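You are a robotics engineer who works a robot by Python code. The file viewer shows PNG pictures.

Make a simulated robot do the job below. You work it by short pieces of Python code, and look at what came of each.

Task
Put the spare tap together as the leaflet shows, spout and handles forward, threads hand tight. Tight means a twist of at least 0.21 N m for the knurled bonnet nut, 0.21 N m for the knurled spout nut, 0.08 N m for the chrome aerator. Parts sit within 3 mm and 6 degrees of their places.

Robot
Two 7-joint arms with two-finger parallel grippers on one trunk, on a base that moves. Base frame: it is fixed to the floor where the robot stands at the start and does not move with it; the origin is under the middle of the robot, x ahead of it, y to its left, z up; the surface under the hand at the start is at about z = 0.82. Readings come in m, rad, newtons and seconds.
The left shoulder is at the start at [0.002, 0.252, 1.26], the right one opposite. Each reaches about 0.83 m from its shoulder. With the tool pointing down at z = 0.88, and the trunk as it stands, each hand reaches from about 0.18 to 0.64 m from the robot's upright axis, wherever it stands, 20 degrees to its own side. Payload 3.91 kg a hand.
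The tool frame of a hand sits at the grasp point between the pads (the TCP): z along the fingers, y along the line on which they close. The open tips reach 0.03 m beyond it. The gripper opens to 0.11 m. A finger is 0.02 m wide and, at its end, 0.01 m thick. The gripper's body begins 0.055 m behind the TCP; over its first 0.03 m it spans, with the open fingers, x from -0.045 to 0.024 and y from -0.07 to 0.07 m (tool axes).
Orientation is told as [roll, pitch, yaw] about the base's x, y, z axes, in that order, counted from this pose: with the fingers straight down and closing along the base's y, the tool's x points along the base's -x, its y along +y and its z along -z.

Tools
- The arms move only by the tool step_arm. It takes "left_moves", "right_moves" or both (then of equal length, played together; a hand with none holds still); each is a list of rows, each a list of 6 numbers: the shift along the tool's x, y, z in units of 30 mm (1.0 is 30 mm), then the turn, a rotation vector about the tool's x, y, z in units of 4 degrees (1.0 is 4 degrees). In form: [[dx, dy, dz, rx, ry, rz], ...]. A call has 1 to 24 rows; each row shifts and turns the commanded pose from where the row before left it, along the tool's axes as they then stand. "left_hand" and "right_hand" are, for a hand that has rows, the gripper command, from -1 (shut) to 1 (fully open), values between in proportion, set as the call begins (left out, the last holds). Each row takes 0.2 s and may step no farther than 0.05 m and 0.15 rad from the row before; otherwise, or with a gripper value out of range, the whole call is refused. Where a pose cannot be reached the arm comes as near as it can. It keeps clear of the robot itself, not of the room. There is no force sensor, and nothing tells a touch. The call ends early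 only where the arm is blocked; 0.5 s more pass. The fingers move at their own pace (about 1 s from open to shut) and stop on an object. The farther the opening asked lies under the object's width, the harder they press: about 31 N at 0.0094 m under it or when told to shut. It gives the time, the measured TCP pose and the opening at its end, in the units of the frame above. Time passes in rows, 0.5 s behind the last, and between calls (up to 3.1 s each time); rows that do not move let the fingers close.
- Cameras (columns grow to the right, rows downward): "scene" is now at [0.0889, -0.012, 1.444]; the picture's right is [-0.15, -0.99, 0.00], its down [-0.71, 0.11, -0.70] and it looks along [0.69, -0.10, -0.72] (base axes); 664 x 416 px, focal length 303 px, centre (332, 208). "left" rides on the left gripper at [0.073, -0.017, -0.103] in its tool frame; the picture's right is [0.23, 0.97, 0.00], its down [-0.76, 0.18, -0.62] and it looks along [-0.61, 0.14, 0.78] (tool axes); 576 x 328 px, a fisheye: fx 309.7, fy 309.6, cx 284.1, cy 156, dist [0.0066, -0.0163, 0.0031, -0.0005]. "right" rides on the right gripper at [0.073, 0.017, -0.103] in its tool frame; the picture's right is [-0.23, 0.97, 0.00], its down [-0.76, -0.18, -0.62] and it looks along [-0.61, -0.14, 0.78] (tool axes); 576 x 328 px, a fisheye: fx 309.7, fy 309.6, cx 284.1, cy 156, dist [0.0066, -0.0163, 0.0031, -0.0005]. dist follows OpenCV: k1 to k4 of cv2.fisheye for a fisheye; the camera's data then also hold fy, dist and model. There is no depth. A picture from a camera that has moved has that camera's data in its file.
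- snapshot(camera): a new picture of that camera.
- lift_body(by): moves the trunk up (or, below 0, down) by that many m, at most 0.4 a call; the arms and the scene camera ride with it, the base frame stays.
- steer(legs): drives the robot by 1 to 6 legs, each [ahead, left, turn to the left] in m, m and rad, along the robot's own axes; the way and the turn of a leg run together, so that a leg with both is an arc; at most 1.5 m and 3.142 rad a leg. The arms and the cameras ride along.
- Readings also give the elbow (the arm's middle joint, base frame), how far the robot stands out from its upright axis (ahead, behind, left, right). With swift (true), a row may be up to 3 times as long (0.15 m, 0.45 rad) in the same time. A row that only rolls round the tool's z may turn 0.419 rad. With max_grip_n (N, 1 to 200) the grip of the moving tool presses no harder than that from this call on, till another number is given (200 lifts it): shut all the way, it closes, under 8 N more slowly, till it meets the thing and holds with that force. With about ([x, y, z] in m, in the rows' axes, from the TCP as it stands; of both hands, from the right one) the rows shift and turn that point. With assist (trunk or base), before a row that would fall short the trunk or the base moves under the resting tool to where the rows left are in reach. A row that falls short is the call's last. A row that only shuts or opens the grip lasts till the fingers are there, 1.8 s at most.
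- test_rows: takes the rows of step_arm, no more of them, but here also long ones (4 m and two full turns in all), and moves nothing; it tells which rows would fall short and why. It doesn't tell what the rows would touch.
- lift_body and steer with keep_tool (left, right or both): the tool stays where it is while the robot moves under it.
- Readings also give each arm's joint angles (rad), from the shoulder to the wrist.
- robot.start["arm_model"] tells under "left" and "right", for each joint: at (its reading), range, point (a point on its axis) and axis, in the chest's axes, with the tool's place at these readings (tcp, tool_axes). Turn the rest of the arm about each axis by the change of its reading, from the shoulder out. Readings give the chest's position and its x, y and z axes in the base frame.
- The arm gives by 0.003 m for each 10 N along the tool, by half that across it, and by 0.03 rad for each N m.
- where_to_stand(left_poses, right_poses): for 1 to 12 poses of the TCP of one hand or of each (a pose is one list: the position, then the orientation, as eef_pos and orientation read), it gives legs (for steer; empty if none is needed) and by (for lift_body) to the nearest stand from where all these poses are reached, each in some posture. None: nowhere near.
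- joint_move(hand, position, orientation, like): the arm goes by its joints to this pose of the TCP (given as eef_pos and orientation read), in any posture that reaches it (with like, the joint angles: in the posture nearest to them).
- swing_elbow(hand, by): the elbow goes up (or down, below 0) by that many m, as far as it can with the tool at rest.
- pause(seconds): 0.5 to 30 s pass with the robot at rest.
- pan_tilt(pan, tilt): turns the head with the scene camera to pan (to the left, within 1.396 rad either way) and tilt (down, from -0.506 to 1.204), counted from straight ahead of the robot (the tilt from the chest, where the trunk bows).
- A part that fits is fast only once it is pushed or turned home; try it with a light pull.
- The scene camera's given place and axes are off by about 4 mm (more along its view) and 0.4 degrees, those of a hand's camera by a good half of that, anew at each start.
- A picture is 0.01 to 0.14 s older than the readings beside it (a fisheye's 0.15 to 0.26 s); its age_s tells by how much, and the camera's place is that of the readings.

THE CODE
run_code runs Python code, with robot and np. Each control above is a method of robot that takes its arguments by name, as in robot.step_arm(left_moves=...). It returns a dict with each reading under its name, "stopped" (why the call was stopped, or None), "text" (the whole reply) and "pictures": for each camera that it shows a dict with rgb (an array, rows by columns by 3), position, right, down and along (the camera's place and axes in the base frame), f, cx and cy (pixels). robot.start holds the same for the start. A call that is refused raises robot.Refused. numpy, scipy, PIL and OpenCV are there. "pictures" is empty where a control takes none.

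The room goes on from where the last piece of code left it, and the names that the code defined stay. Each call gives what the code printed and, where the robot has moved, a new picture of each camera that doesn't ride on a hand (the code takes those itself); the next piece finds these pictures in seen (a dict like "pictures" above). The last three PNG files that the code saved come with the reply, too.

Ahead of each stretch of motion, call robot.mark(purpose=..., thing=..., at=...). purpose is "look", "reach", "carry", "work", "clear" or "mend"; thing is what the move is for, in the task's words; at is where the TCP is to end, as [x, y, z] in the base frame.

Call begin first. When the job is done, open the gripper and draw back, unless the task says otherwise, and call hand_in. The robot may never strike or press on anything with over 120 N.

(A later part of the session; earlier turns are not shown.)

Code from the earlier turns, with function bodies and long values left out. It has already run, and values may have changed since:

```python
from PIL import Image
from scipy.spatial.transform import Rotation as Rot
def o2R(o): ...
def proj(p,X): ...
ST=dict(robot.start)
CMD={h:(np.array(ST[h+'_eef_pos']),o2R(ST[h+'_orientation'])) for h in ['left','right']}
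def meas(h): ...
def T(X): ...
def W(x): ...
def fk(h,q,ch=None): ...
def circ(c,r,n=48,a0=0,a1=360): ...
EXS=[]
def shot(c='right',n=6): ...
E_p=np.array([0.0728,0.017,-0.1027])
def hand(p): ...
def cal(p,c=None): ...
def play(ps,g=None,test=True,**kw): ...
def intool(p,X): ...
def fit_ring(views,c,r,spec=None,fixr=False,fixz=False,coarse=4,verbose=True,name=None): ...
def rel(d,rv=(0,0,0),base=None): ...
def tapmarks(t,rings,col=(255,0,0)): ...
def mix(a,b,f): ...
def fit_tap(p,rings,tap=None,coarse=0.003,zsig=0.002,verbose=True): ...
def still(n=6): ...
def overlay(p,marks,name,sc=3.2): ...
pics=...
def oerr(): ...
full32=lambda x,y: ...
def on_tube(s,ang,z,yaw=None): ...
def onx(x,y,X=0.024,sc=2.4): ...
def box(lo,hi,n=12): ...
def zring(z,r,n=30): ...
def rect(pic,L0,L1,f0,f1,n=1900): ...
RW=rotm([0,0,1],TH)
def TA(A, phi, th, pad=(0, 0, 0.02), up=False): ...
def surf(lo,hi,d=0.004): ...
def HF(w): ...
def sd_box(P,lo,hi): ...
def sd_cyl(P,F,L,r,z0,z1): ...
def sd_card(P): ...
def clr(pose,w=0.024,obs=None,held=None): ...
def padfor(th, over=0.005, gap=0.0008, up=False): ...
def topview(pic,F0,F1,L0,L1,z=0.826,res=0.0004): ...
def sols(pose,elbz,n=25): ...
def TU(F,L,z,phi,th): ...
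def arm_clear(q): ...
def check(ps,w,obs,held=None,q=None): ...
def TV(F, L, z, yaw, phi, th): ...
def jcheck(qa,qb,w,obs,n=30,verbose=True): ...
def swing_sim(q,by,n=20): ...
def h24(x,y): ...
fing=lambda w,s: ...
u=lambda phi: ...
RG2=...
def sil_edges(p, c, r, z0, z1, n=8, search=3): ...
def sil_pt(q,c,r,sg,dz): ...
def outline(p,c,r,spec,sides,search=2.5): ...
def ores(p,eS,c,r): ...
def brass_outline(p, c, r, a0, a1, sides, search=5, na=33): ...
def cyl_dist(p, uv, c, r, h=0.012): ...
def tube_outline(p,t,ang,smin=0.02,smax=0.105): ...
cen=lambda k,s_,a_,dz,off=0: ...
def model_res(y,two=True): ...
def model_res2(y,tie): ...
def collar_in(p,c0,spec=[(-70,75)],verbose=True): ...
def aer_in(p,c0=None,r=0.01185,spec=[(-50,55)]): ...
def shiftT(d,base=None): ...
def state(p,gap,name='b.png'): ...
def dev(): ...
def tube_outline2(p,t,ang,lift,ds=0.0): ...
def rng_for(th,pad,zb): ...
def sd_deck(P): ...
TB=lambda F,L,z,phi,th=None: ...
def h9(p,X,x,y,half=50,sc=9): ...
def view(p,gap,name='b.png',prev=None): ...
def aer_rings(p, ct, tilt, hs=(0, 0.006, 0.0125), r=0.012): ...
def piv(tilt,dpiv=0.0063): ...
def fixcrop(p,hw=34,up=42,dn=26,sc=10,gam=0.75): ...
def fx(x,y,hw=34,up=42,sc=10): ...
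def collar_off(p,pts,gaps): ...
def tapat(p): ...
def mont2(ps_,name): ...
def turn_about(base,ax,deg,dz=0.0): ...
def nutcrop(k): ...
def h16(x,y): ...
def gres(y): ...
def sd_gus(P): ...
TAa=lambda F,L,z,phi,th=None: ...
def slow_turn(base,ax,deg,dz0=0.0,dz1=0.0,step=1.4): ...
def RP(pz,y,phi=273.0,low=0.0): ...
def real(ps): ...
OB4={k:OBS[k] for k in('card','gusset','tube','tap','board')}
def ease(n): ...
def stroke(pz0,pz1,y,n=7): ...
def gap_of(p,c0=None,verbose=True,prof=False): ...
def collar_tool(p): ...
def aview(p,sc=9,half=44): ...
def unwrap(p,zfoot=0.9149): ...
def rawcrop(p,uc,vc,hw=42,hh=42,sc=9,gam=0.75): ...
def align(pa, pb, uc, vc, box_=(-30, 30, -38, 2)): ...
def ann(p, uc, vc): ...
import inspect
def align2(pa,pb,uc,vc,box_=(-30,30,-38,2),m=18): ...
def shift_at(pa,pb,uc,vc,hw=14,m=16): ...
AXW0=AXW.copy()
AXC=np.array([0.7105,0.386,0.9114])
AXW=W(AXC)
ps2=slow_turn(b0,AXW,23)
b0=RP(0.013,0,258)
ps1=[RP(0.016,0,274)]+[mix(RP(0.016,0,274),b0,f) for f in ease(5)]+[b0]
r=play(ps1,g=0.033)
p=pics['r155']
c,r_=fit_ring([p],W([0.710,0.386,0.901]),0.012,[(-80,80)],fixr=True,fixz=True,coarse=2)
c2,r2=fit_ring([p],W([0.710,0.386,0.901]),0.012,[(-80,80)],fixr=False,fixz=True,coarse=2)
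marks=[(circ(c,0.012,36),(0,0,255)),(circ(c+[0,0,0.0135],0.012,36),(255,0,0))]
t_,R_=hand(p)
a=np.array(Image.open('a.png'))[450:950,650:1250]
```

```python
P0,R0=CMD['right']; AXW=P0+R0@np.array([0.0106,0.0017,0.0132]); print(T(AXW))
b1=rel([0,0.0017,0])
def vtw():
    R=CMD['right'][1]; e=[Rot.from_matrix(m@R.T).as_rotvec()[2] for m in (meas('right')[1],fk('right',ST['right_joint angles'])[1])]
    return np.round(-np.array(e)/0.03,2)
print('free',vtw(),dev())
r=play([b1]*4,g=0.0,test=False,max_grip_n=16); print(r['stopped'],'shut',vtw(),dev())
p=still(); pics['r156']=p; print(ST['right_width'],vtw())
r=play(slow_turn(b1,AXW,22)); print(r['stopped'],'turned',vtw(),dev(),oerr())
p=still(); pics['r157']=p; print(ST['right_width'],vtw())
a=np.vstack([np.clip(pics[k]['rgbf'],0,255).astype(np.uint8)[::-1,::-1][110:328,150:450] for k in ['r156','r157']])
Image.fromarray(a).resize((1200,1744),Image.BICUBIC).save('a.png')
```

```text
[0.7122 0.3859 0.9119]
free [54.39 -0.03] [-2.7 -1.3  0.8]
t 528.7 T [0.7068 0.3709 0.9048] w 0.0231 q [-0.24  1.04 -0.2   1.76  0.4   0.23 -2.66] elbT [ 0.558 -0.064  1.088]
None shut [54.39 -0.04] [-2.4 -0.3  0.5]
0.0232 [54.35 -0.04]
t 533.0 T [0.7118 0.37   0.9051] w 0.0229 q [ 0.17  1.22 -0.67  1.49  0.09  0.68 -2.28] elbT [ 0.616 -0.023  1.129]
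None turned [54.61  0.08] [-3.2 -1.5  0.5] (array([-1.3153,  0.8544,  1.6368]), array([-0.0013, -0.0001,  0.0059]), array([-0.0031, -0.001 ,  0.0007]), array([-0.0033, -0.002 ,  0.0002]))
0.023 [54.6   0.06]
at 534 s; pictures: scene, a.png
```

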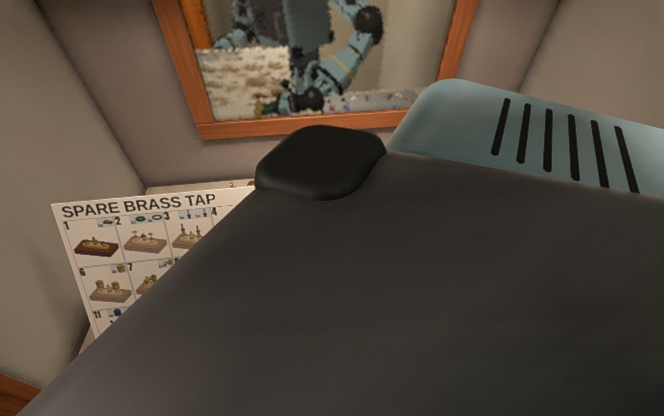

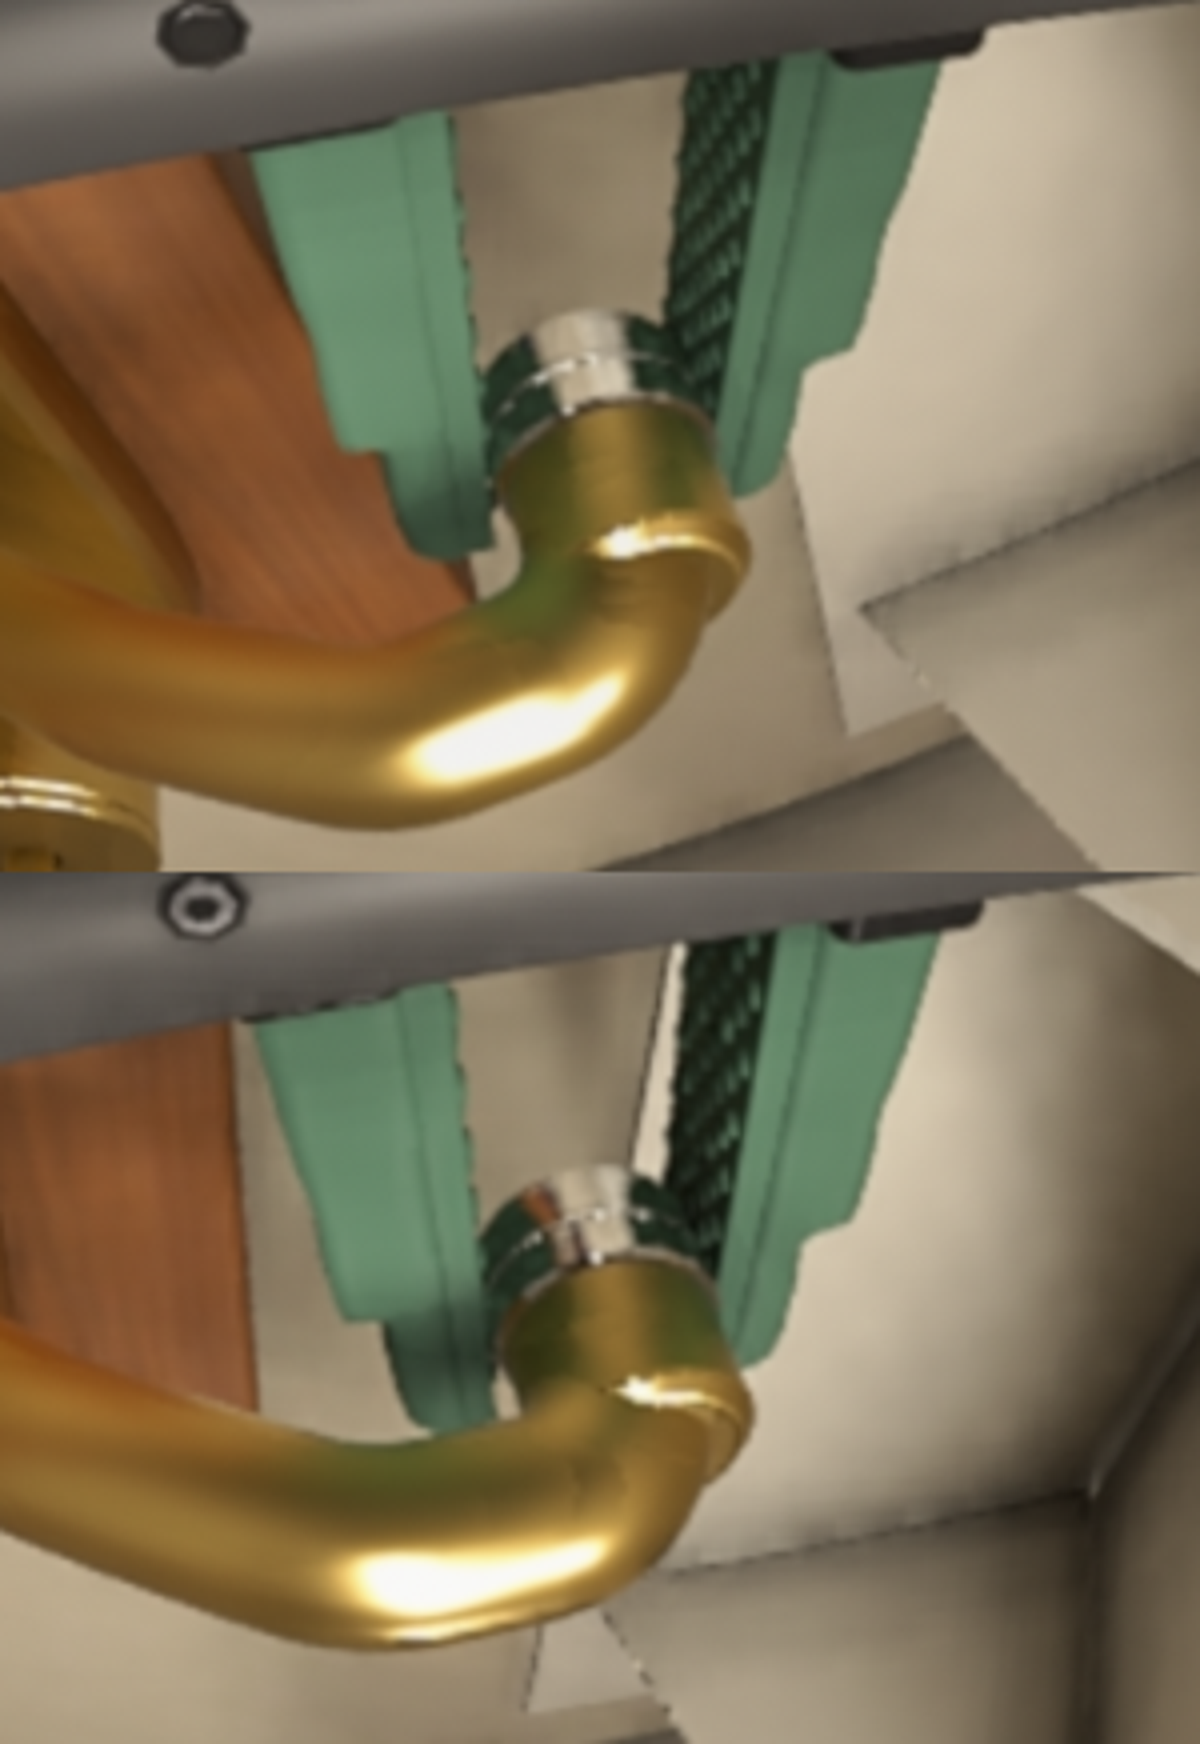

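```python
import types,re
for n,f in list(globals().items()):
    if isinstance(f,types.FunctionType):
        names=set(f.__code__.co_names)
        for c_ in f.__code__.co_consts:
            if isinstance(c_,types.CodeType): names|=set(c_.co_names)
        if names&{'R0','P0','b0','b1','c2','r2','ta','tb','pa','pb','sA','sB','t_','R_','r_','A','B','X','c','a','z','s','k','x','y','nm'}: print(n,names&{'R0','P0','b0','b1','c2','r2','ta','tb','pa','pb','sA','sB','t_','R_','r_','A','B','X','c','a','z','s','k','x','y','nm'})
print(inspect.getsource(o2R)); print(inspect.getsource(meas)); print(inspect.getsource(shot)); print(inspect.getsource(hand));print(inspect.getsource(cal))
```

```text
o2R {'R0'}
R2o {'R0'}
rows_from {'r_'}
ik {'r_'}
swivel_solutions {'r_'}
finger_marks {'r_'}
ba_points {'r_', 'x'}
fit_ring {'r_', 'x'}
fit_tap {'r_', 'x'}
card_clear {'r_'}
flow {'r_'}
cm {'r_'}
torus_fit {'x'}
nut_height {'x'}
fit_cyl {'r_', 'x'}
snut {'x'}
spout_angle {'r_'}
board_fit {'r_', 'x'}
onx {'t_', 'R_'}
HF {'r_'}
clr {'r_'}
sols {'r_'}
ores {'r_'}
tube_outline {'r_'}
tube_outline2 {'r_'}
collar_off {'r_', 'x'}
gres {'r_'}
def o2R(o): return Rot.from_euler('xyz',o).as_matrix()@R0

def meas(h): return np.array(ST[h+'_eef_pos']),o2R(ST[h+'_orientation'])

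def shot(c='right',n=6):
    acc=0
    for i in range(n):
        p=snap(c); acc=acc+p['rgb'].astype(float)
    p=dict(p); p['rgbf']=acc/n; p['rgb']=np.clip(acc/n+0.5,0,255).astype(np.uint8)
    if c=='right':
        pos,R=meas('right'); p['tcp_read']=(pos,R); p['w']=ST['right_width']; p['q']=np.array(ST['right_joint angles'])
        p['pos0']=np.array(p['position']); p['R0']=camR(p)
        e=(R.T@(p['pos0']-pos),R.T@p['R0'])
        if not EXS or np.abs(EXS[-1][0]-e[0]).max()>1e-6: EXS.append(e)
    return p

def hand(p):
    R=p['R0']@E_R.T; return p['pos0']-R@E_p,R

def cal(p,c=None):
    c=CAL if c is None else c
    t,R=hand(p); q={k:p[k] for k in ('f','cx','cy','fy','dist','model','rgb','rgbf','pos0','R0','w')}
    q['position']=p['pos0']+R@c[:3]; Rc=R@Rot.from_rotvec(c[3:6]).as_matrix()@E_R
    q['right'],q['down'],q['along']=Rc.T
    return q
at 534 s; pictures: none, as the robot has not moved
```

```python
R0=np.diag([-1.,1.,-1.])
print(vtw(),oerr(),dev())
for k in ['r156','r157']:
    p=pics[k]; print(k,np.round(T(hand(p)[0]),4))
# EXS got entries from the wrong constant: drop those that are far off
print(len(EXS),[np.round(e[0],4) for e in EXS[-4:]])
EXS[:]=[e for e in EXS if np.linalg.norm(e[0]-E_p)<0.01]; print(len(EXS))
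# twist from the hand camera's own pose
for k,cm_ in (('r156',b1),('r157',CMD['right'])):
    print(k,Rot.from_matrix(hand(pics[k])[1]@cm_[1].T).as_rotvec()/0.03)
print(Rot.from_matrix(hand(pics['r155'])[1]@b1[1].T).as_rotvec()/0.03)
```

```text
[0.12 0.06] (array([-0.0026,  0.0004,  0.005 ]), array([-0.0011,  0.0018,  0.0041]), array([-0.0031, -0.0009,  0.0007]), array([-0.0028, -0.0016,  0.0008])) [-3.  -1.2  0.7]
r156 [0.7071 0.3711 0.9039]
r157 [0.7125 0.3699 0.9035]
159 [array([ 0.0733,  0.0182, -0.1009]), array([ 0.0718,  0.0178, -0.1018]), array([ 0.0968, -0.0731, -0.035 ]), array([ 0.0975, -0.0724, -0.0342])]
157
r156 [ 0.0796 -0.0167  0.06  ]
r157 [ 0.0173  0.133  -0.0062]
[ 0.0799 -0.0326  0.0698]
at 534 s; pictures: none, as the robot has not moved
```

```python
def vtw3(p=None):
    R=CMD['right'][1]; ms=[meas('right')[1],fk('right',ST['right_joint angles'])[1]]+([hand(p)[1]] if p is not None else [])
    return np.round([-Rot.from_matrix(m@R.T).as_rotvec()[2]/0.03 for m in ms],2)
bE=CMD['right']
r=play([bE]*2,g=0.032,test=False); print('let go',vtw3(),dev())
r=play([turn_about(bE,AXW,-22*f) for f in ease(6)]+[b1],test=False); print('back',vtw3(),dev())
r=play([b1]*4,g=0.0,test=False,max_grip_n=20); print(r['stopped'],'shut',vtw3(),dev())
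p=still(); pics['r158']=p; print(ST['right_width'],vtw3(p))
UG=(575-(150+600/4),327-(110+420/4))
ims=[]
for k in ['r156','r158']:
    s=align2(pics['r156'],pics[k],UG[0],UG[1]-4,(-25,25,-35,0),10); ims.append(rawcrop(pics[k],UG[0]+s[0],UG[1]+s[1]+4,hw=34,hh=34,sc=12)); print(k,s)
Image.fromarray(np.hstack(ims)).save('a.png')
```

```text
t 534.3 T [0.7131 0.3704 0.9042] w 0.0317 q [ 0.18  1.22 -0.67  1.49  0.08  0.68 -2.28] elbT [ 0.613 -0.025  1.129]
let go [ 0.05 -0.01] [-1.7 -0.6  0.1]
t 535.9 T [0.7081 0.3707 0.9056] w 0.0317 q [-0.24  1.04 -0.2   1.76  0.38  0.23 -2.64] elbT [ 0.562 -0.064  1.09 ]
back [ 0.04 -0.04] [-0.9 -1.   0.5]
t 537.3 T [0.7082 0.3698 0.904 ] w 0.0232 q [-0.23  1.04 -0.2   1.76  0.38  0.23 -2.64] elbT [ 0.562 -0.064  1.09 ]
None shut [-0.16 -0.12] [-1.3 -1.1 -0. ]
0.0232 [-0.16 -0.12 -0.13]
r156 (np.float64(-0.004117600619792938), np.float64(0.0009731845348142087))
r158 (np.float64(0.42348337173461914), np.float64(3.0853774175047874))
at 538 s; pictures: scene, a.png
```

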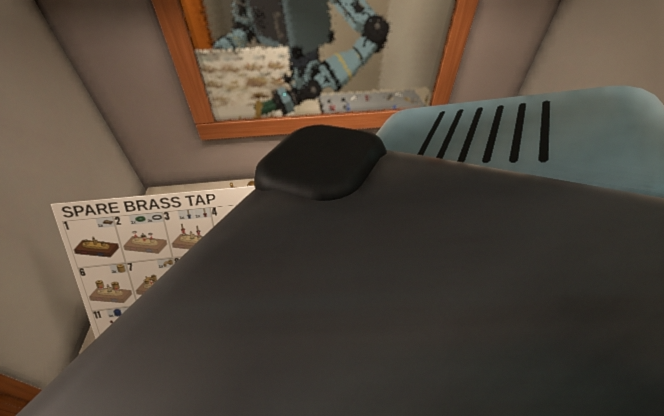

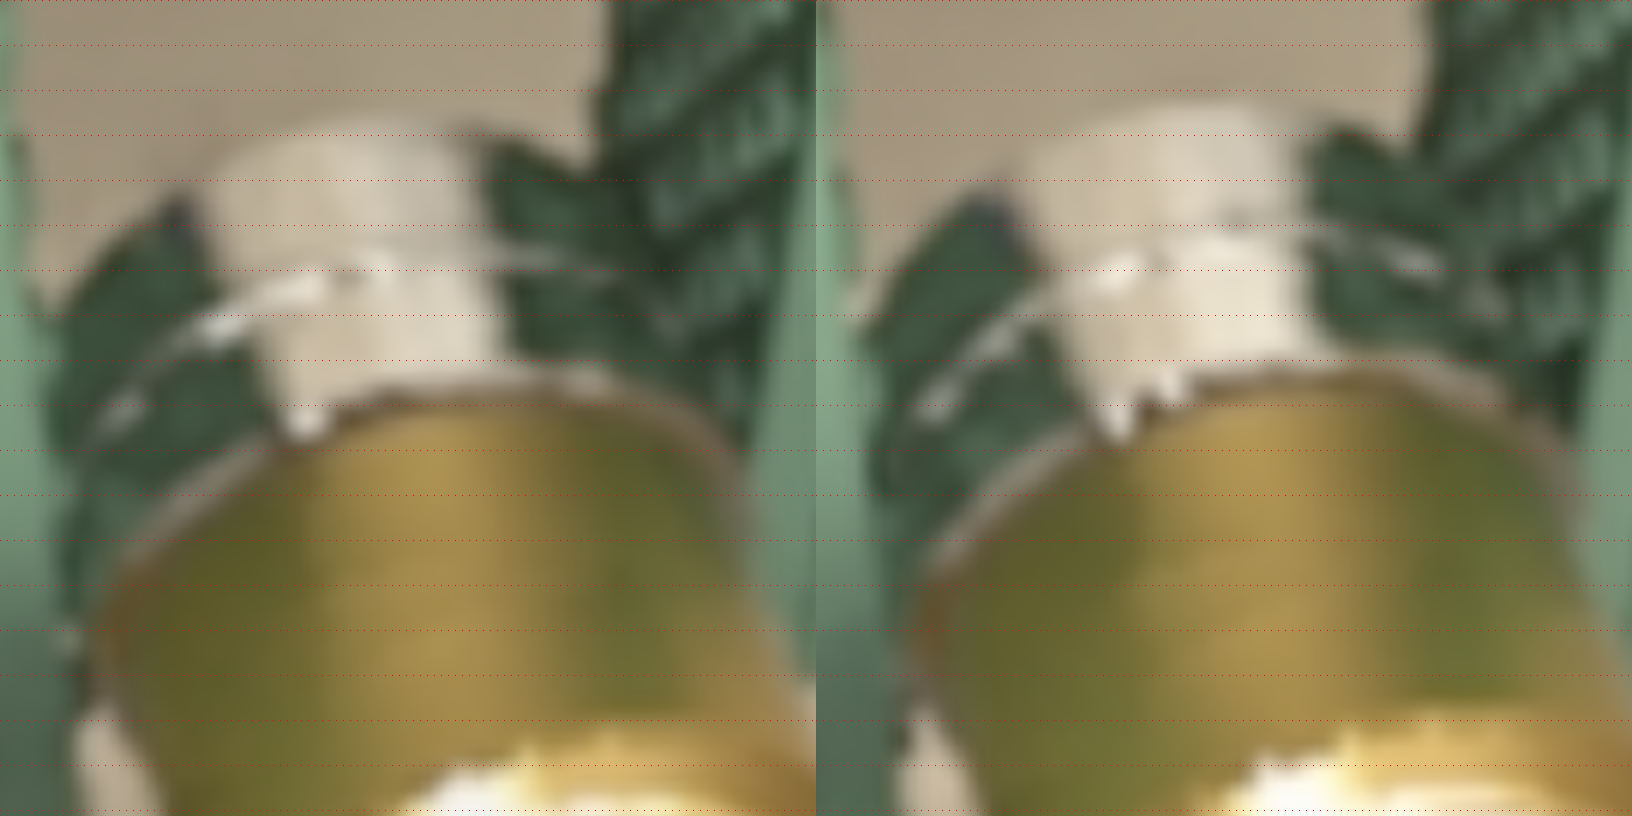

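```python
r=play(slow_turn(b1,AXW,22)); print(r['stopped'],'turned',vtw3(),dev())
p=still(); pics['r159']=p; print(ST['right_width'],vtw3(p),dev())
UG2=(575-(150+610/4),327-(110+(1275-872)/4))
ims=[]
for k in ['r157','r159']:
    s=align2(pics['r157'],pics[k],UG2[0],UG2[1]-4,(-25,25,-35,0),10); ims.append(rawcrop(pics[k],UG2[0]+s[0],UG2[1]+s[1]+4,hw=34,hh=34,sc=12)); print(k,s)
Image.fromarray(np.hstack(ims)).save('a.png')
```

```text
t 541.7 T [0.7111 0.3694 0.9036] w 0.0232 q [ 0.17  1.22 -0.66  1.49  0.07  0.68 -2.28] elbT [ 0.612 -0.025  1.129]
None turned [-0.07 -0.07] [-3.7 -1.1 -0.3]
0.0232 [-0.07 -0.04 -0.09] [-3.4 -0.9  0.1]
r157 (np.float64(-0.02298184484243393), np.float64(0.002289982745423913))
r159 (np.float64(0.4814451336860657), np.float64(3.966099839657545))
at 542 s; pictures: scene, a.png
```

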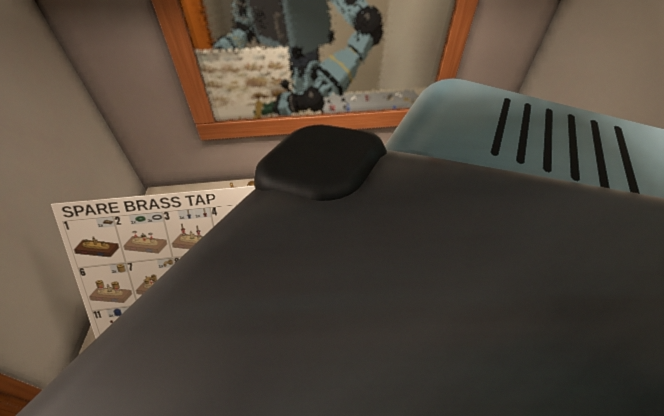

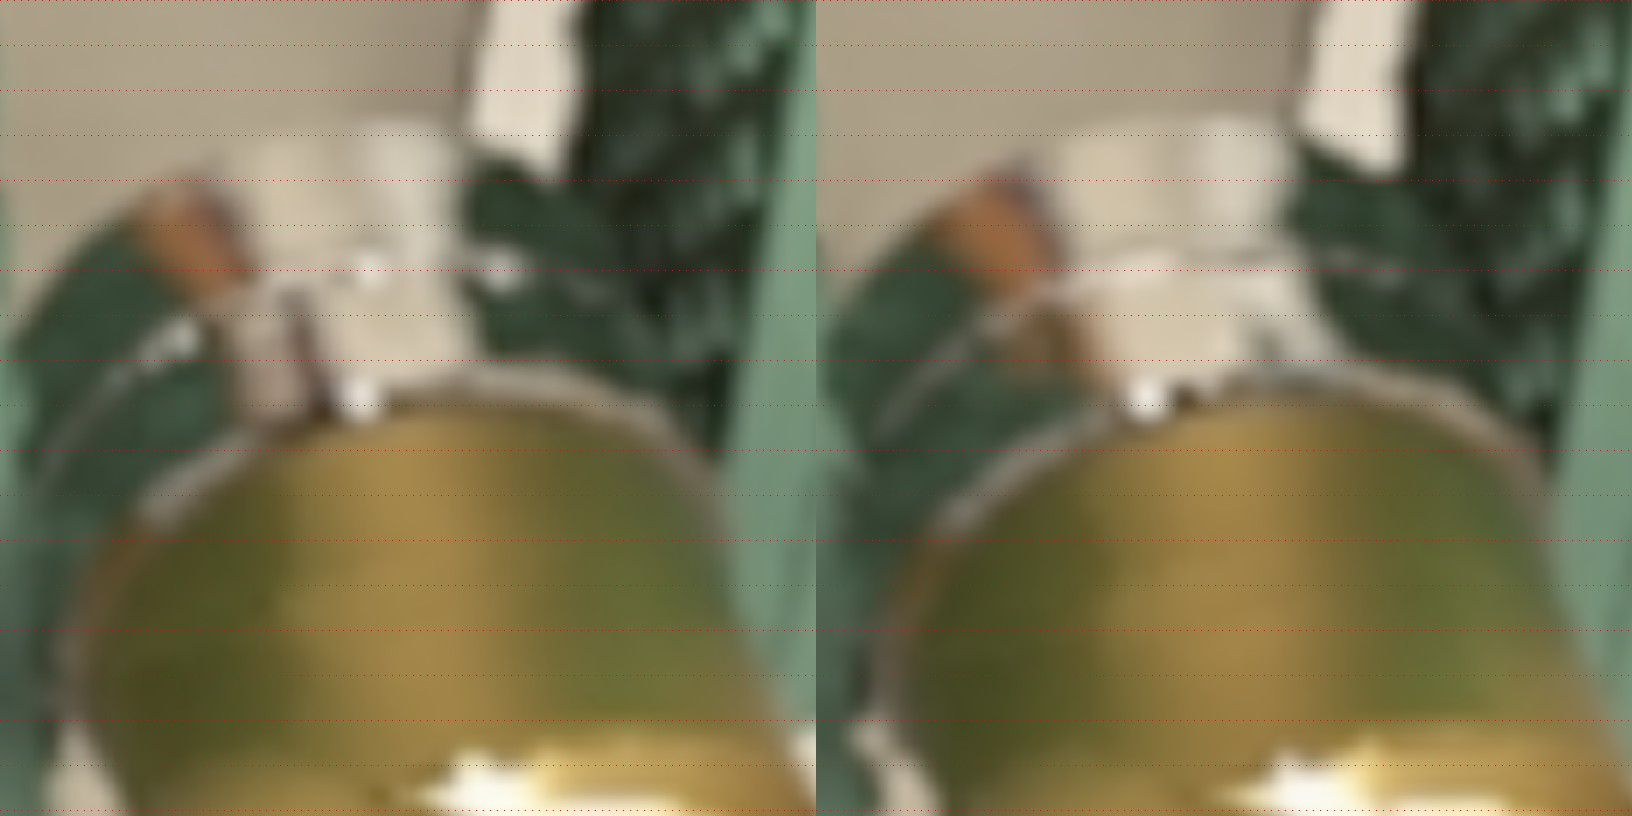

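```python
def outlet(k,verbose=False):
    p=pics[k]; t=fit_tap(p,RG2,dict(c=W([0.8185,0.3885,0.8945]),yaw=0.0),coarse=0.003,zsig=0.0005,verbose=verbose)
    zz=t['c'][2]+0.901-0.8945
    t0,Rr=hand(p); g=t0+Rr@np.array([0.0,0.0,0.0145]); g[2]=zz
    c,_=fit_ring([p],g,0.0117,[(-55,55)],fixr=True,fixz=True,coarse=4,verbose=False)
    d=T(c)-T(t['c']); print(k,'tap',T(t['c']),'aer',T(c),'rel',np.round(d,4),'angle',round(np.degrees(np.arctan2(-d[1],-d[0])),1),'tool',np.round(intool(p,c+[0,0,0.0104]),4))
    return t,c
res_={k:outlet(k) for k in ['r155','r156','r157','r158','r159']}
t,c=res_['r159']
overlay(pics['r159'],tapmarks(t,RG2)+[(circ(c,0.0117,36),(0,0,255)),(circ(c+[0,0,0.0135],0.012,36),(255,0,0))],'a.png')
```

```text
r155 tap [0.8192 0.3888 0.8948] aer [0.7104 0.3847 0.9013] rel [-0.1089 -0.0041  0.0065] angle 2.2 tool [0.0108 0.0021 0.0127]
r156 tap [0.8191 0.3886 0.8949] aer [0.7102 0.3846 0.9014] rel [-0.1089 -0.004   0.0065] angle 2.1 tool [0.0107 0.0002 0.0118]
r157 tap [0.8181 0.3876 0.8966] aer [0.7105 0.3862 0.9031] rel [-0.1076 -0.0015  0.0065] angle 0.8 tool [0.0133 0.0008 0.0138]
r158 tap [0.8202 0.3881 0.8948] aer [0.7115 0.3861 0.9013] rel [-0.1087 -0.002   0.0065] angle 1.0 tool [ 0.0119 -0.001   0.0142]
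r159 tap [0.8186 0.389  0.8966] aer [0.7108 0.3856 0.9031] rel [-0.1079 -0.0034  0.0065] angle 1.8 tool [0.0128 0.0005 0.0107]
at 542 s; pictures: a.png
```

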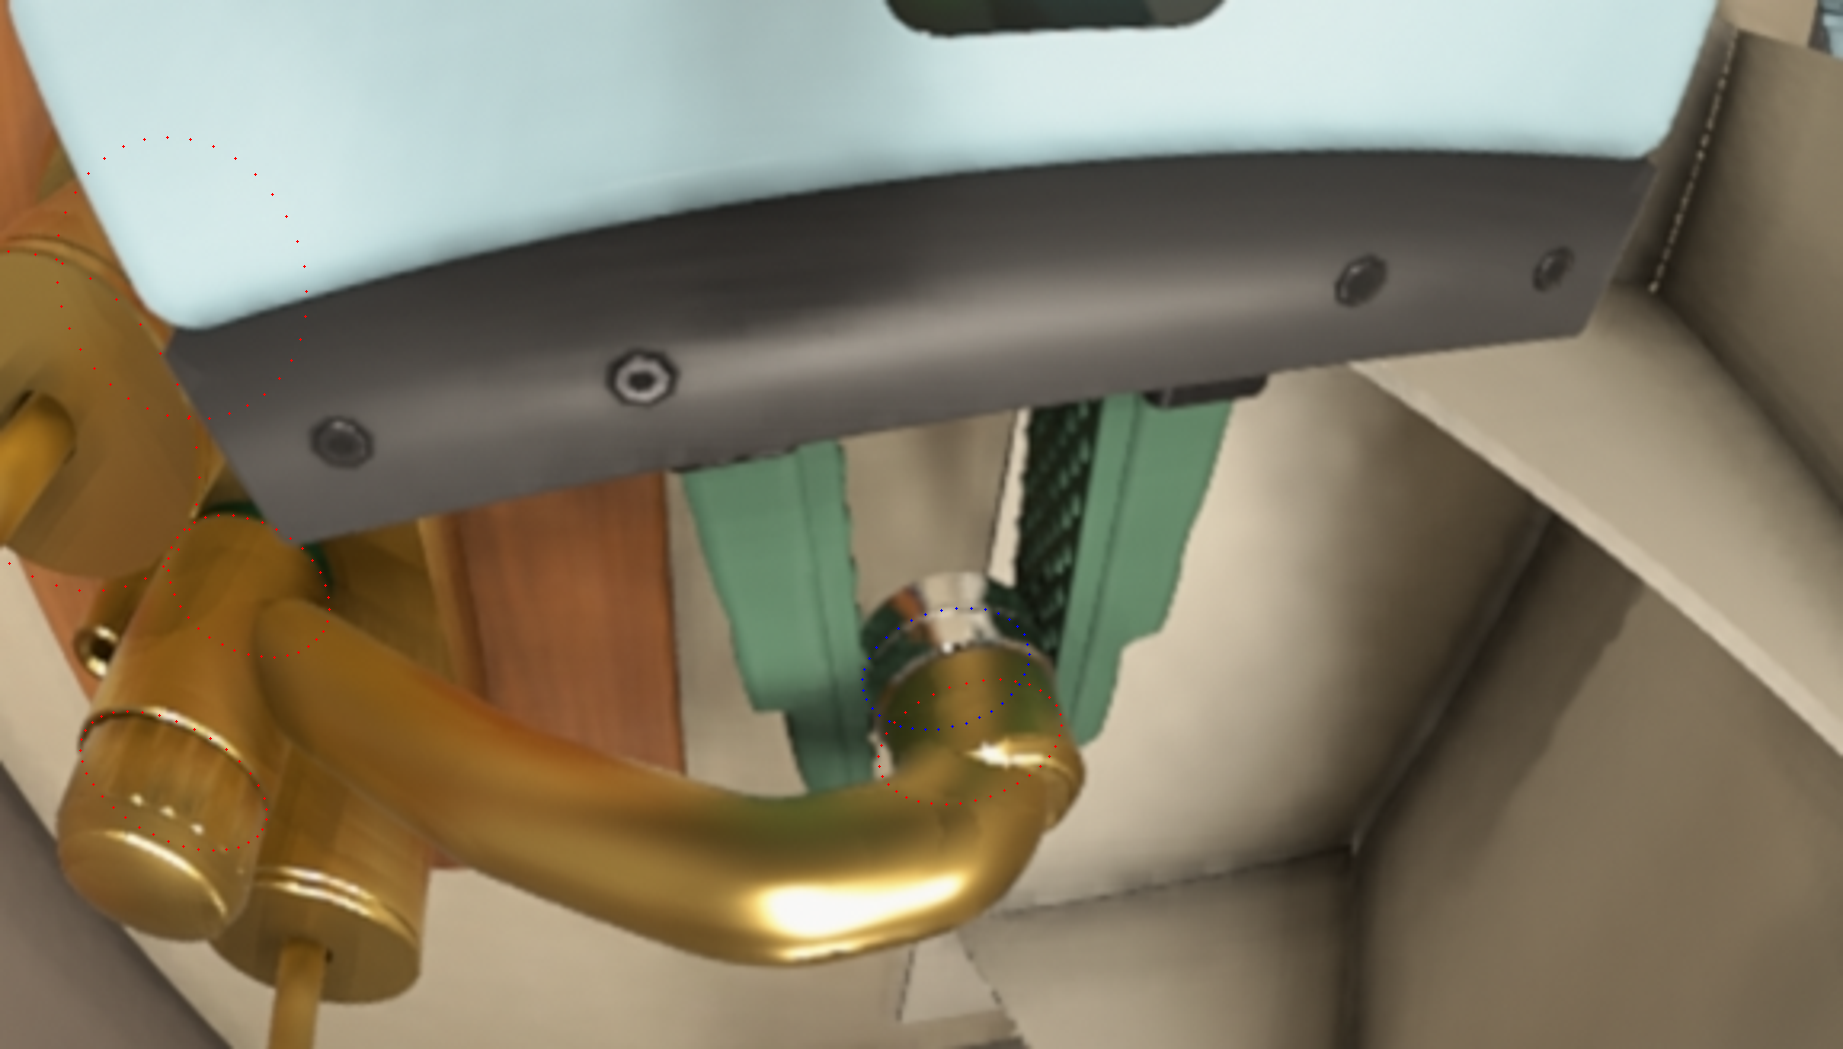

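```python
def outlet(k,pz,zz=0.901,verbose=False):
    p=pics[k]; t=fit_tap(p,RG2,dict(c=W([0.8185,0.3885,0.8945]),yaw=0.0),coarse=0.003,zsig=0.0001,verbose=verbose)
    t0,Rr=hand(p); g=t0+Rr@np.array([0.0,0.0,pz+0.002]); g[2]=t0[2]-0.0029
    c,_=fit_ring([p],g,0.0117,[(-55,55)],fixr=True,fixz=True,coarse=2.5,verbose=False)
    d=T(c)-T(t['c']); print(k,'tap',T(t['c']),'aer',T(c),'rel',np.round(d,4),'angle',round(np.degrees(np.arctan2(-d[1],-d[0])),1),'tool',np.round(intool(p,c+[0,0,0.0104]),4),'hand',T(t0))
    return t,c
res_={k:outlet(k,pz) for k,pz in [('r155',0.013),('r156',0.012),('r157',0.010),('r158',0.010),('r159',0.008)]}
ims=[]
for k in ['r156','r157','r158','r159']:
    t,c=res_[k]; overlay(pics[k],tapmarks(t,RG2)+[(circ(c,0.0117,36),(0,0,255)),(circ(c+[0,0,0.0135],0.012,36),(255,0,0))],'a.png'); ims.append(np.array(Image.open('a.png'))[480:1049,0:1200])
Image.fromarray(np.vstack([np.hstack(ims[:2]),np.hstack(ims[2:])])).save('a.png')
```

```text
r155 tap [0.8195 0.389  0.8945] aer [0.7104 0.3849 0.901 ] rel [-0.1091 -0.0041  0.0065] angle 2.1 tool [0.0105 0.002  0.0131] hand [0.7053 0.3707 0.9039]
r156 tap [0.8194 0.3888 0.8946] aer [0.7102 0.385  0.901 ] rel [-0.1092 -0.0038  0.0064] angle 2.0 tool [0.0104 0.0001 0.0123] hand [0.7071 0.3711 0.9039]
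r157 tap [0.8193 0.3887 0.8945] aer [0.7105 0.3817 0.9006] rel [-0.1087 -0.007   0.0061] angle 3.7 tool [0.0099 0.0001 0.0101] hand [0.7125 0.3699 0.9035]
r158 tap [0.8205 0.3882 0.8945] aer [0.7115 0.3813 0.9003] rel [-0.109  -0.0069  0.0058] angle 3.6 tool [ 0.0099 -0.      0.0098] hand [0.7091 0.3698 0.9032]
r159 tap [0.8196 0.3898 0.8951] aer [0.7111 0.3819 0.9004] rel [-0.1085 -0.0079  0.0053] angle 4.2 tool [0.0094 0.0001 0.0077] hand [0.7127 0.3725 0.9033]
at 542 s; pictures: none, as the robot has not moved
```

```python
for d in (0,0.004,0.008,0.011):
    print(d,clr(shiftT([-0.0017,d,0]),0.024,OB4),clr(shiftT([-0.0017,d,0]),0.032,OB4))
print(T(CMD['right'][0]),dev())
print(RG2)
# earlier flat-hand pictures of the outlet, for the straight position
for k,pz in [('r149',0.022),('r154',0.016)]: outlet(k,pz)
```

```text
0 {'card': 0.081, 'gusset': 0.0458, 'tube': 0.0153, 'tap': 0.0095, 'board': 0.0214} {'card': 0.081, 'gusset': 0.0436, 'tube': 0.0136, 'tap': 0.0095, 'board': 0.0214}
0.004 {'card': 0.081, 'gusset': 0.043, 'tube': 0.0136, 'tap': 0.008, 'board': 0.0214} {'card': 0.081, 'gusset': 0.043, 'tube': 0.012, 'tap': 0.008, 'board': 0.0214}
0.008 {'card': 0.081, 'gusset': 0.0402, 'tube': 0.0125, 'tap': 0.0068, 'board': 0.0214} {'card': 0.081, 'gusset': 0.0402, 'tube': 0.0109, 'tap': 0.0068, 'board': 0.0214}
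0.011 {'card': 0.081, 'gusset': 0.0381, 'tube': 0.0117, 'tap': 0.0061, 'board': 0.0214} {'card': 0.081, 'gusset': 0.0381, 'tube': 0.0101, 'tap': 0.0061, 'board': 0.0214}
[0.7149 0.371  0.9044] [-3.4 -0.9  0.1]
[(0, -0.051, 0.0432, 0.004, [(60, 300)]), (0, -0.051, 0.0145, 0.0212, [(-100, 100)]), (0, -0.051, -0.0245, 0.0212, [(-60, 60)]), (0, 0, 0.019, 0.0143, [(-60, 60)]), (0, 0, -0.0213, 0.0147, [(-60, 60)])]
r149 tap [0.8186 0.3884 0.8945] aer [0.7104 0.3921 0.9001] rel [-0.1082  0.0037  0.0056] angle -2.0 tool [ 0.0124 -0.0024  0.0215] hand [0.7145 0.3686 0.903 ]
r154 tap [0.8196 0.3897 0.8945] aer [0.7106 0.3858 0.9013] rel [-0.109  -0.0039  0.0068] angle 2.1 tool [ 0.011  -0.0026  0.0151] hand [0.7144 0.3689 0.9042]
at 542 s; pictures: none, as the robot has not moved
```

View /workdir/runs/start0/a.png

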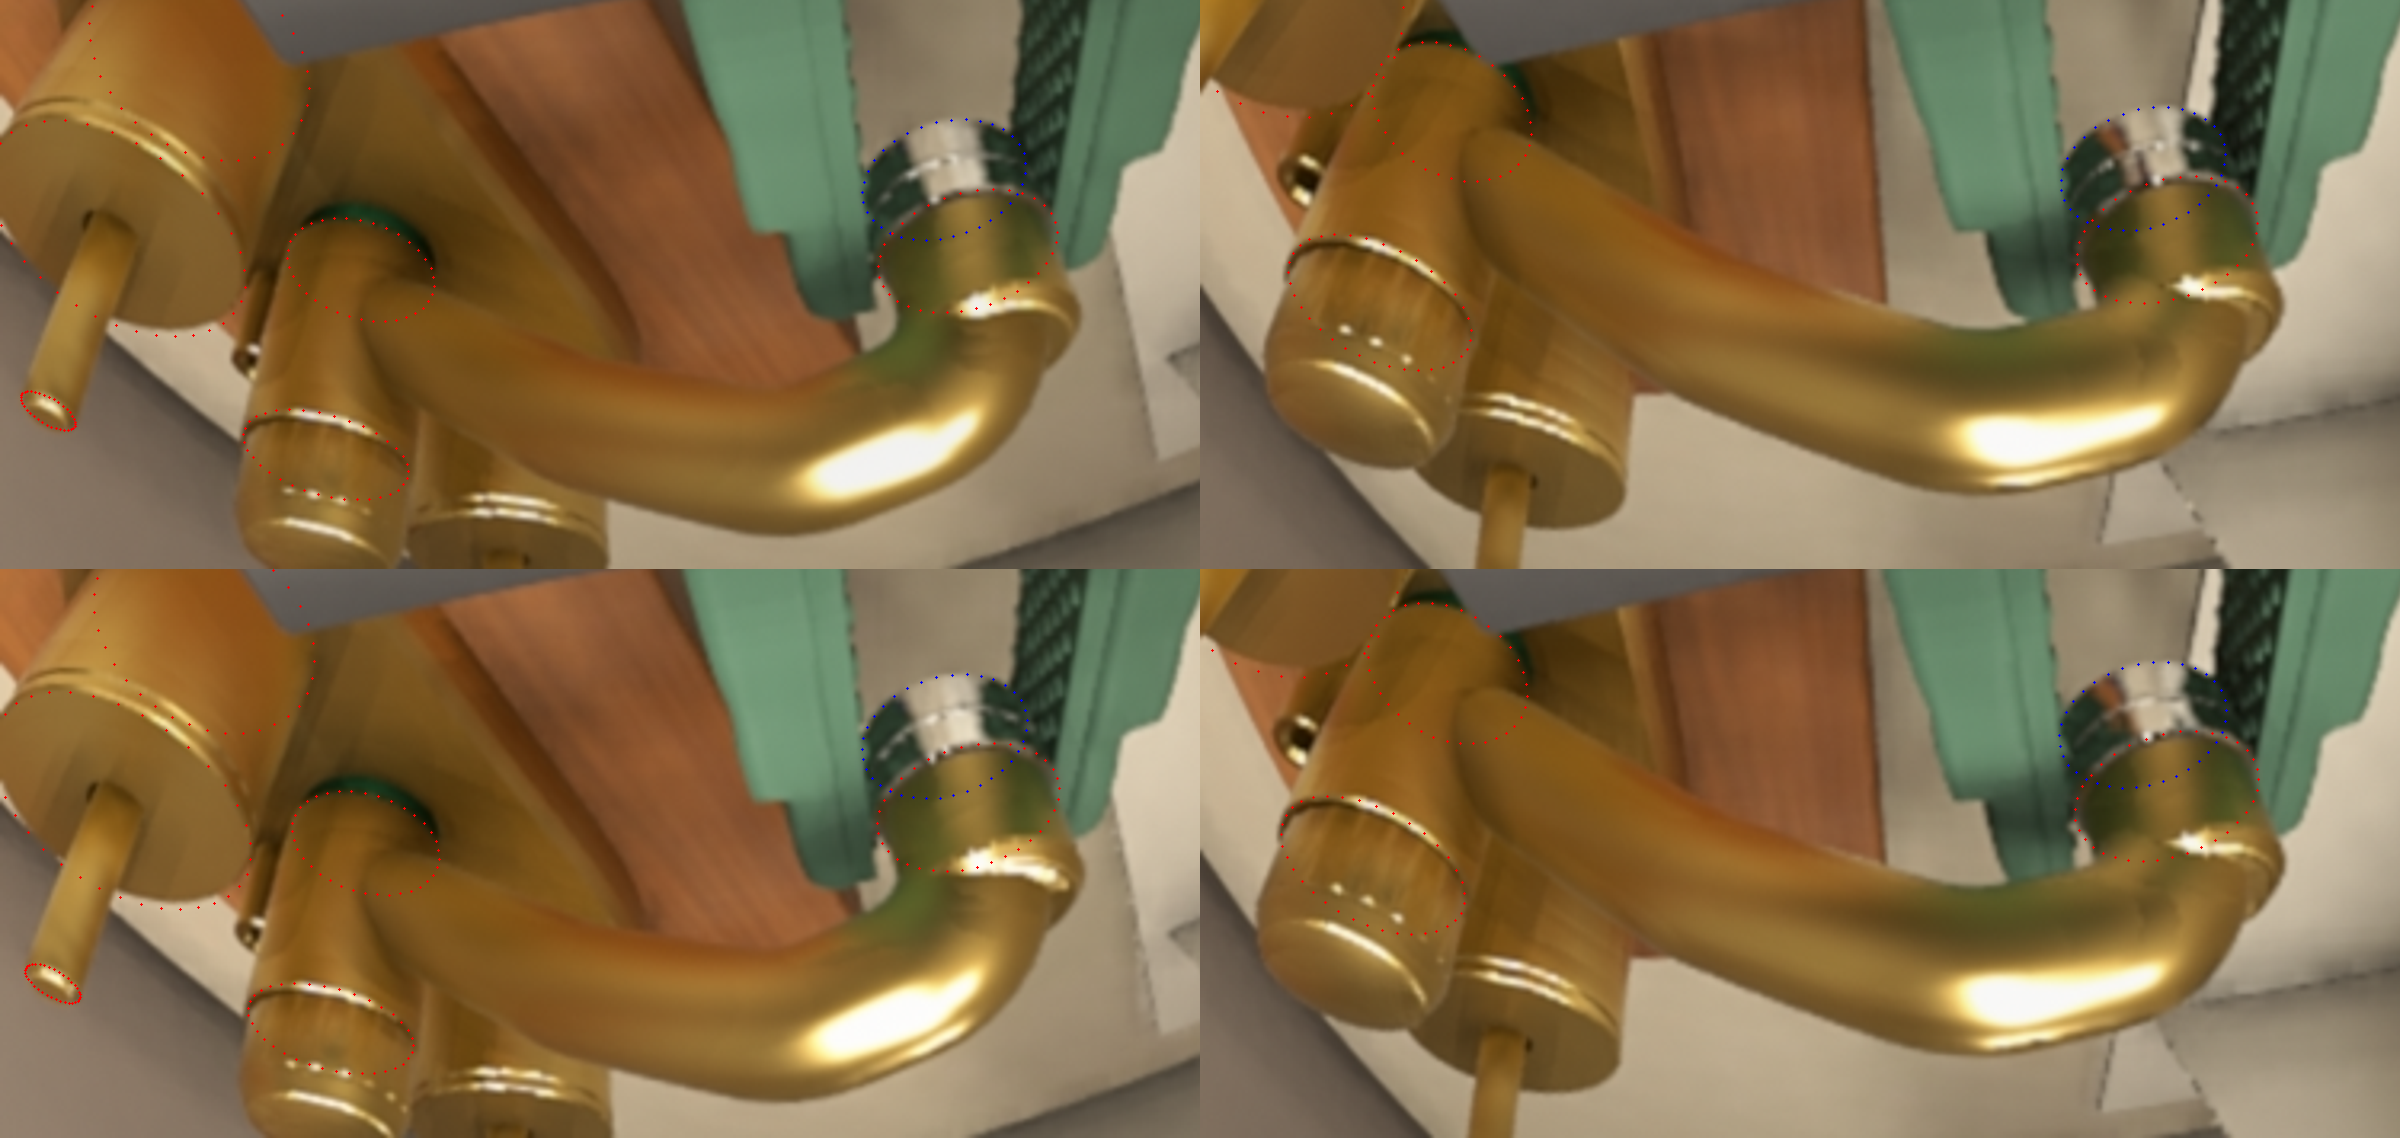

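```python
b2=CMD['right']
robot.mark(purpose='mend',thing='spout',at=list(map(float,shiftT([-0.0017,0.009,0],b2)[0])))
r=play([shiftT([-0.0017*min(1,3*f),0.009*f,0],b2) for f in ease(6)]); print(r['stopped'],vtw3(),dev())
p=still(); pics['r160']=p; print(ST['right_width'],vtw3(p),dev())
t,c=outlet('r160',0.007)
overlay(p,tapmarks(t,RG2)+[(circ(c,0.0117,36),(0,0,255)),(circ(c+[0,0,0.0135],0.012,36),(255,0,0))],'a.png')
```

```text
t 543.8 T [0.7119 0.3788 0.9043] w 0.0231 q [ 0.19  1.2  -0.67  1.49  0.05  0.66 -2.26] elbT [ 0.614 -0.02   1.122]
None [-0.03  0.05] [-1.6 -1.4  0.1]
0.023 [0.07 0.07 0.08] [-1.9 -0.8 -0.3]
r160 tap [0.8189 0.3894 0.8945] aer [0.7092 0.388  0.9013] rel [-0.1097 -0.0014  0.0068] angle 0.7 tool [0.0092 0.     0.0068] hand [0.7107 0.3795 0.9042]
at 544 s; pictures: scene, a.png
```

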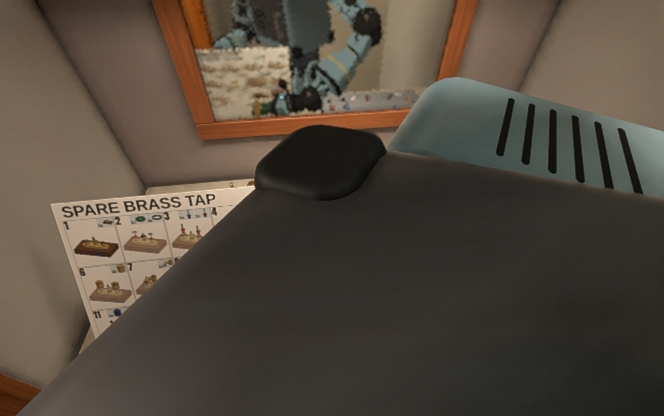

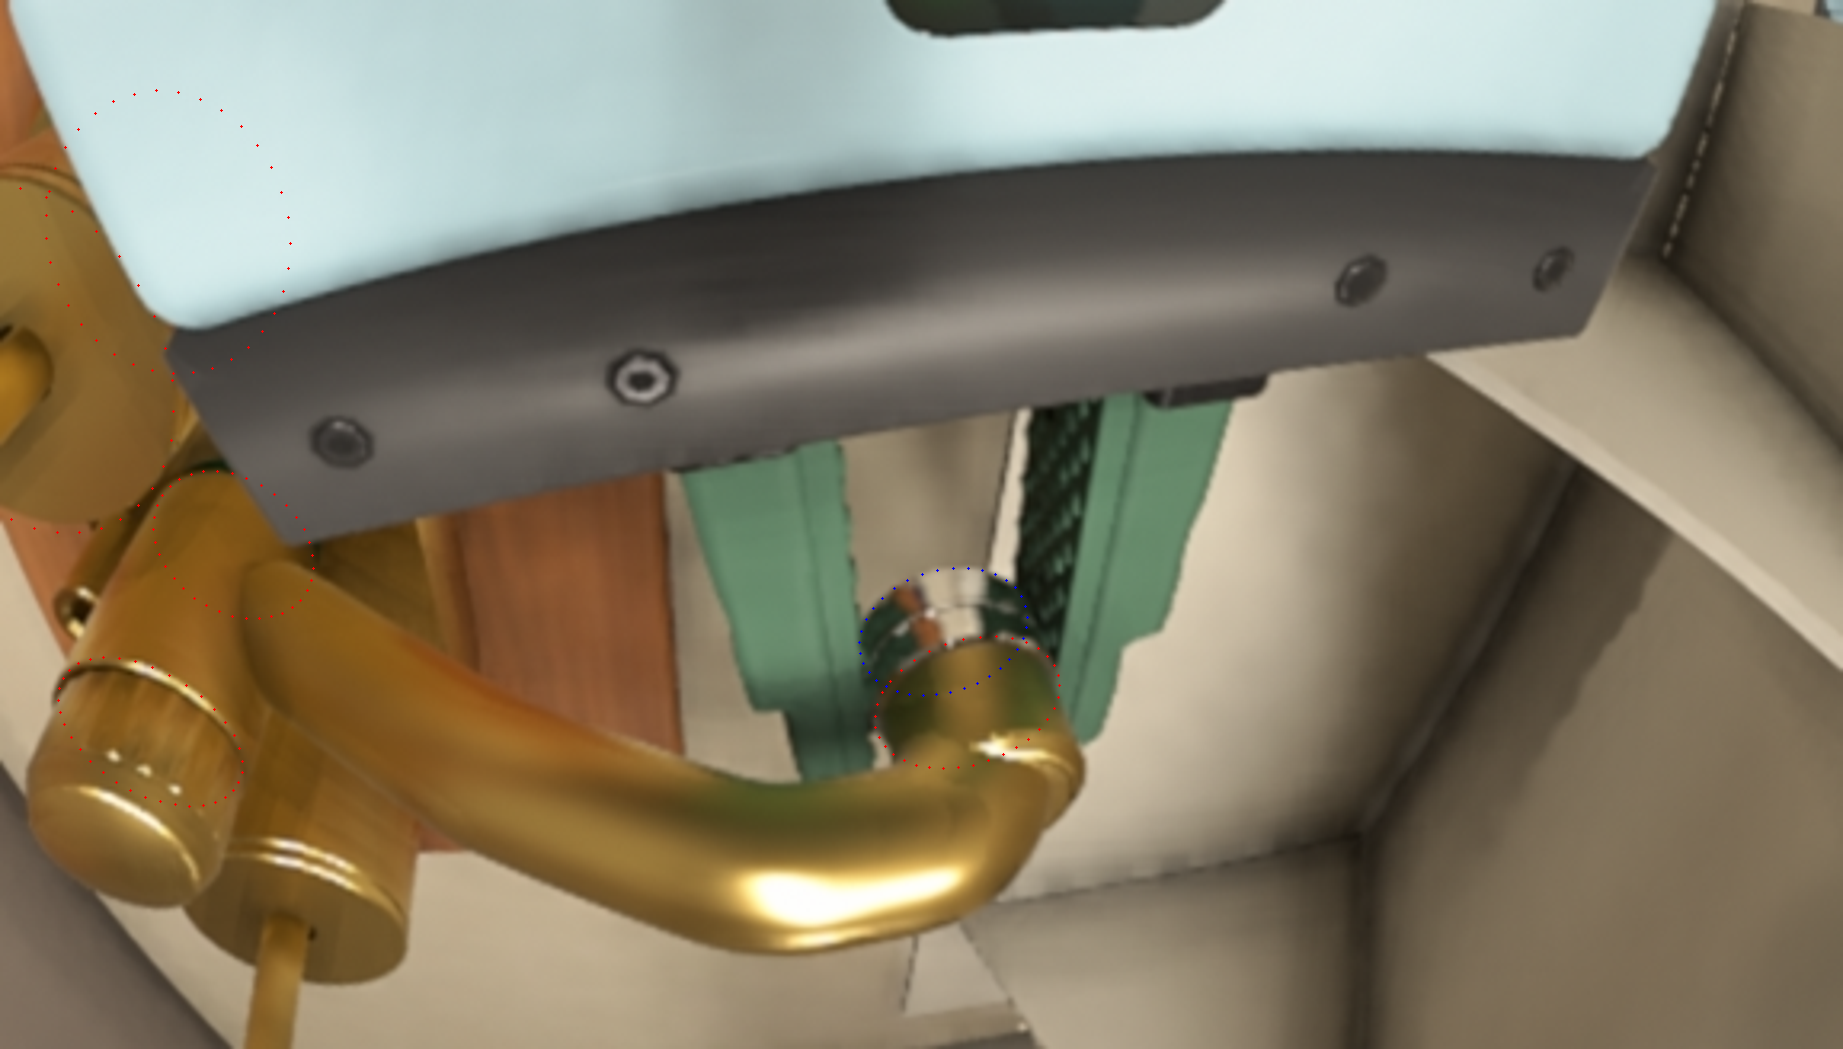

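```python
bE=CMD['right']; AXW=bE[0]+bE[1]@np.array([0.0092,0.0,0.0068]); print(T(AXW))
b1=turn_about(bE,AXW,-21)
ps=[turn_about(bE,AXW,-21*f) for f in ease(6)]+[b1]
out=check(ps,0.032,OB4)
assert min(min(clr(x,0.032,OB4).values()) for x in ps)>0.005
robot.mark(purpose='work',thing='aerator',at=list(map(float,bE[0])))
r=play([bE]+ps,g=0.032,test=False); print('back',vtw3(),dev())
r=play([b1]*4,g=0.0,test=False,max_grip_n=26); print(r['stopped'],'shut',vtw3(),dev())
p=still(); pics['r161']=p; print(ST['right_width'],vtw3(p),dev())
t,c=outlet('r161',0.007)
```

```text
[0.7117 0.3885 0.9119]
end q [-0.18  1.04 -0.24  1.73  0.32  0.23 -2.58] elb [ 0.564 -0.055  1.085] min clear 0.11 at row 5 max j2 1.2 min margin [0.98 1.37 1.91 0.78 2.54 1.37 0.42] err 0.0
{'card': (0.0497, 5), 'gusset': (0.0091, 5), 'tube': (0.0108, 0), 'tap': (0.0084, 0), 'board': (0.0214, 0)}
arm: card 0.05 lowest 0.905 wall 0.261 max dq [0.1  0.06 0.12 0.07 0.09 0.11 0.09]
t 546.3 T [0.7102 0.3783 0.906 ] w 0.0323 q [-0.18  1.05 -0.23  1.74  0.31  0.23 -2.57] elbT [ 0.563 -0.057  1.086]
back [-0.01 -0.07] [ 0.4 -1.6  1.4]
t 547.6 T [0.7081 0.3795 0.9051] w 0.023 q [-0.19  1.04 -0.23  1.74  0.31  0.23 -2.57] elbT [ 0.566 -0.055  1.084]
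None shut [ 0.05 -0.03] [-1.8 -0.9  0.7]
0.023 [ 0.05 -0.03 -0.04] [-1.8 -0.9  0.7]
r161 tap [0.8196 0.388  0.8945] aer [0.71   0.3867 0.9015] rel [-0.1096 -0.0014  0.007 ] angle 0.7 tool [0.0091 0.     0.0062] hand [0.7084 0.3788 0.9044]
at 548 s; pictures: scene
```

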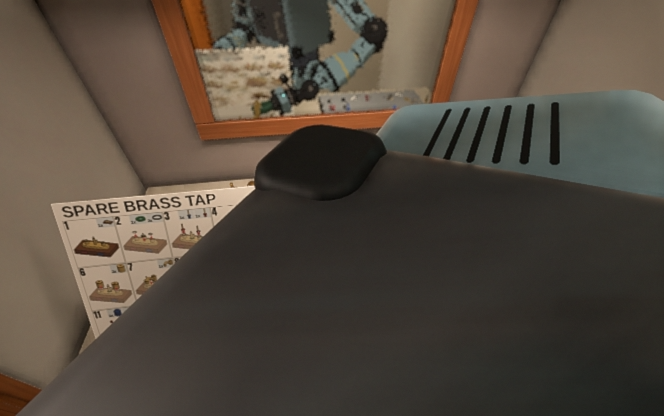

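```python
b3=shiftT([-0.0015,0,0],b1); AXW=b3[0]+b3[1]@np.array([0.0091,0.0,0.0062])
r=play([b3]+slow_turn(b3,AXW,21)); print(r['stopped'],'turned',vtw3(),dev())
p=still(); pics['r162']=p; print(ST['right_width'],vtw3(p),dev())
t,c=outlet('r162',0.006)
def acrop(k,c=None,pz=0.007):
    p=pics[k]; 
    import io,contextlib
    with contextlib.redirect_stdout(io.StringIO()): t,c=outlet(k,pz)
    uv=proj(cal(p),(c+[0,0,0.0135])[None])[0]; return rawcrop(p,uv[0]+3,uv[1]+20,hw=32,hh=26,sc=12)
Image.fromarray(np.vstack([np.hstack([acrop('r158',pz=0.01),acrop('r161')]),np.hstack([acrop('r160'),acrop('r162')])])).save('a.png')
```

```text
t 552.1 T [0.7105 0.3786 0.9049] w 0.023 q [ 0.18  1.2  -0.65  1.5   0.05  0.65 -2.25] elbT [ 0.613 -0.022  1.123]
None turned [0.31 0.32] [-0.7 -1.8  0.8]
0.0231 [0.31 0.32 0.3 ] [-0.5 -1.6  0.6]
r162 tap [0.8192 0.3905 0.8945] aer [0.7098 0.3886 0.9022] rel [-0.1094 -0.0019  0.0077] angle 1.0 tool [0.0093 0.0002 0.0072] hand [0.7111 0.3796 0.9051]
at 553 s; pictures: scene, a.png
```

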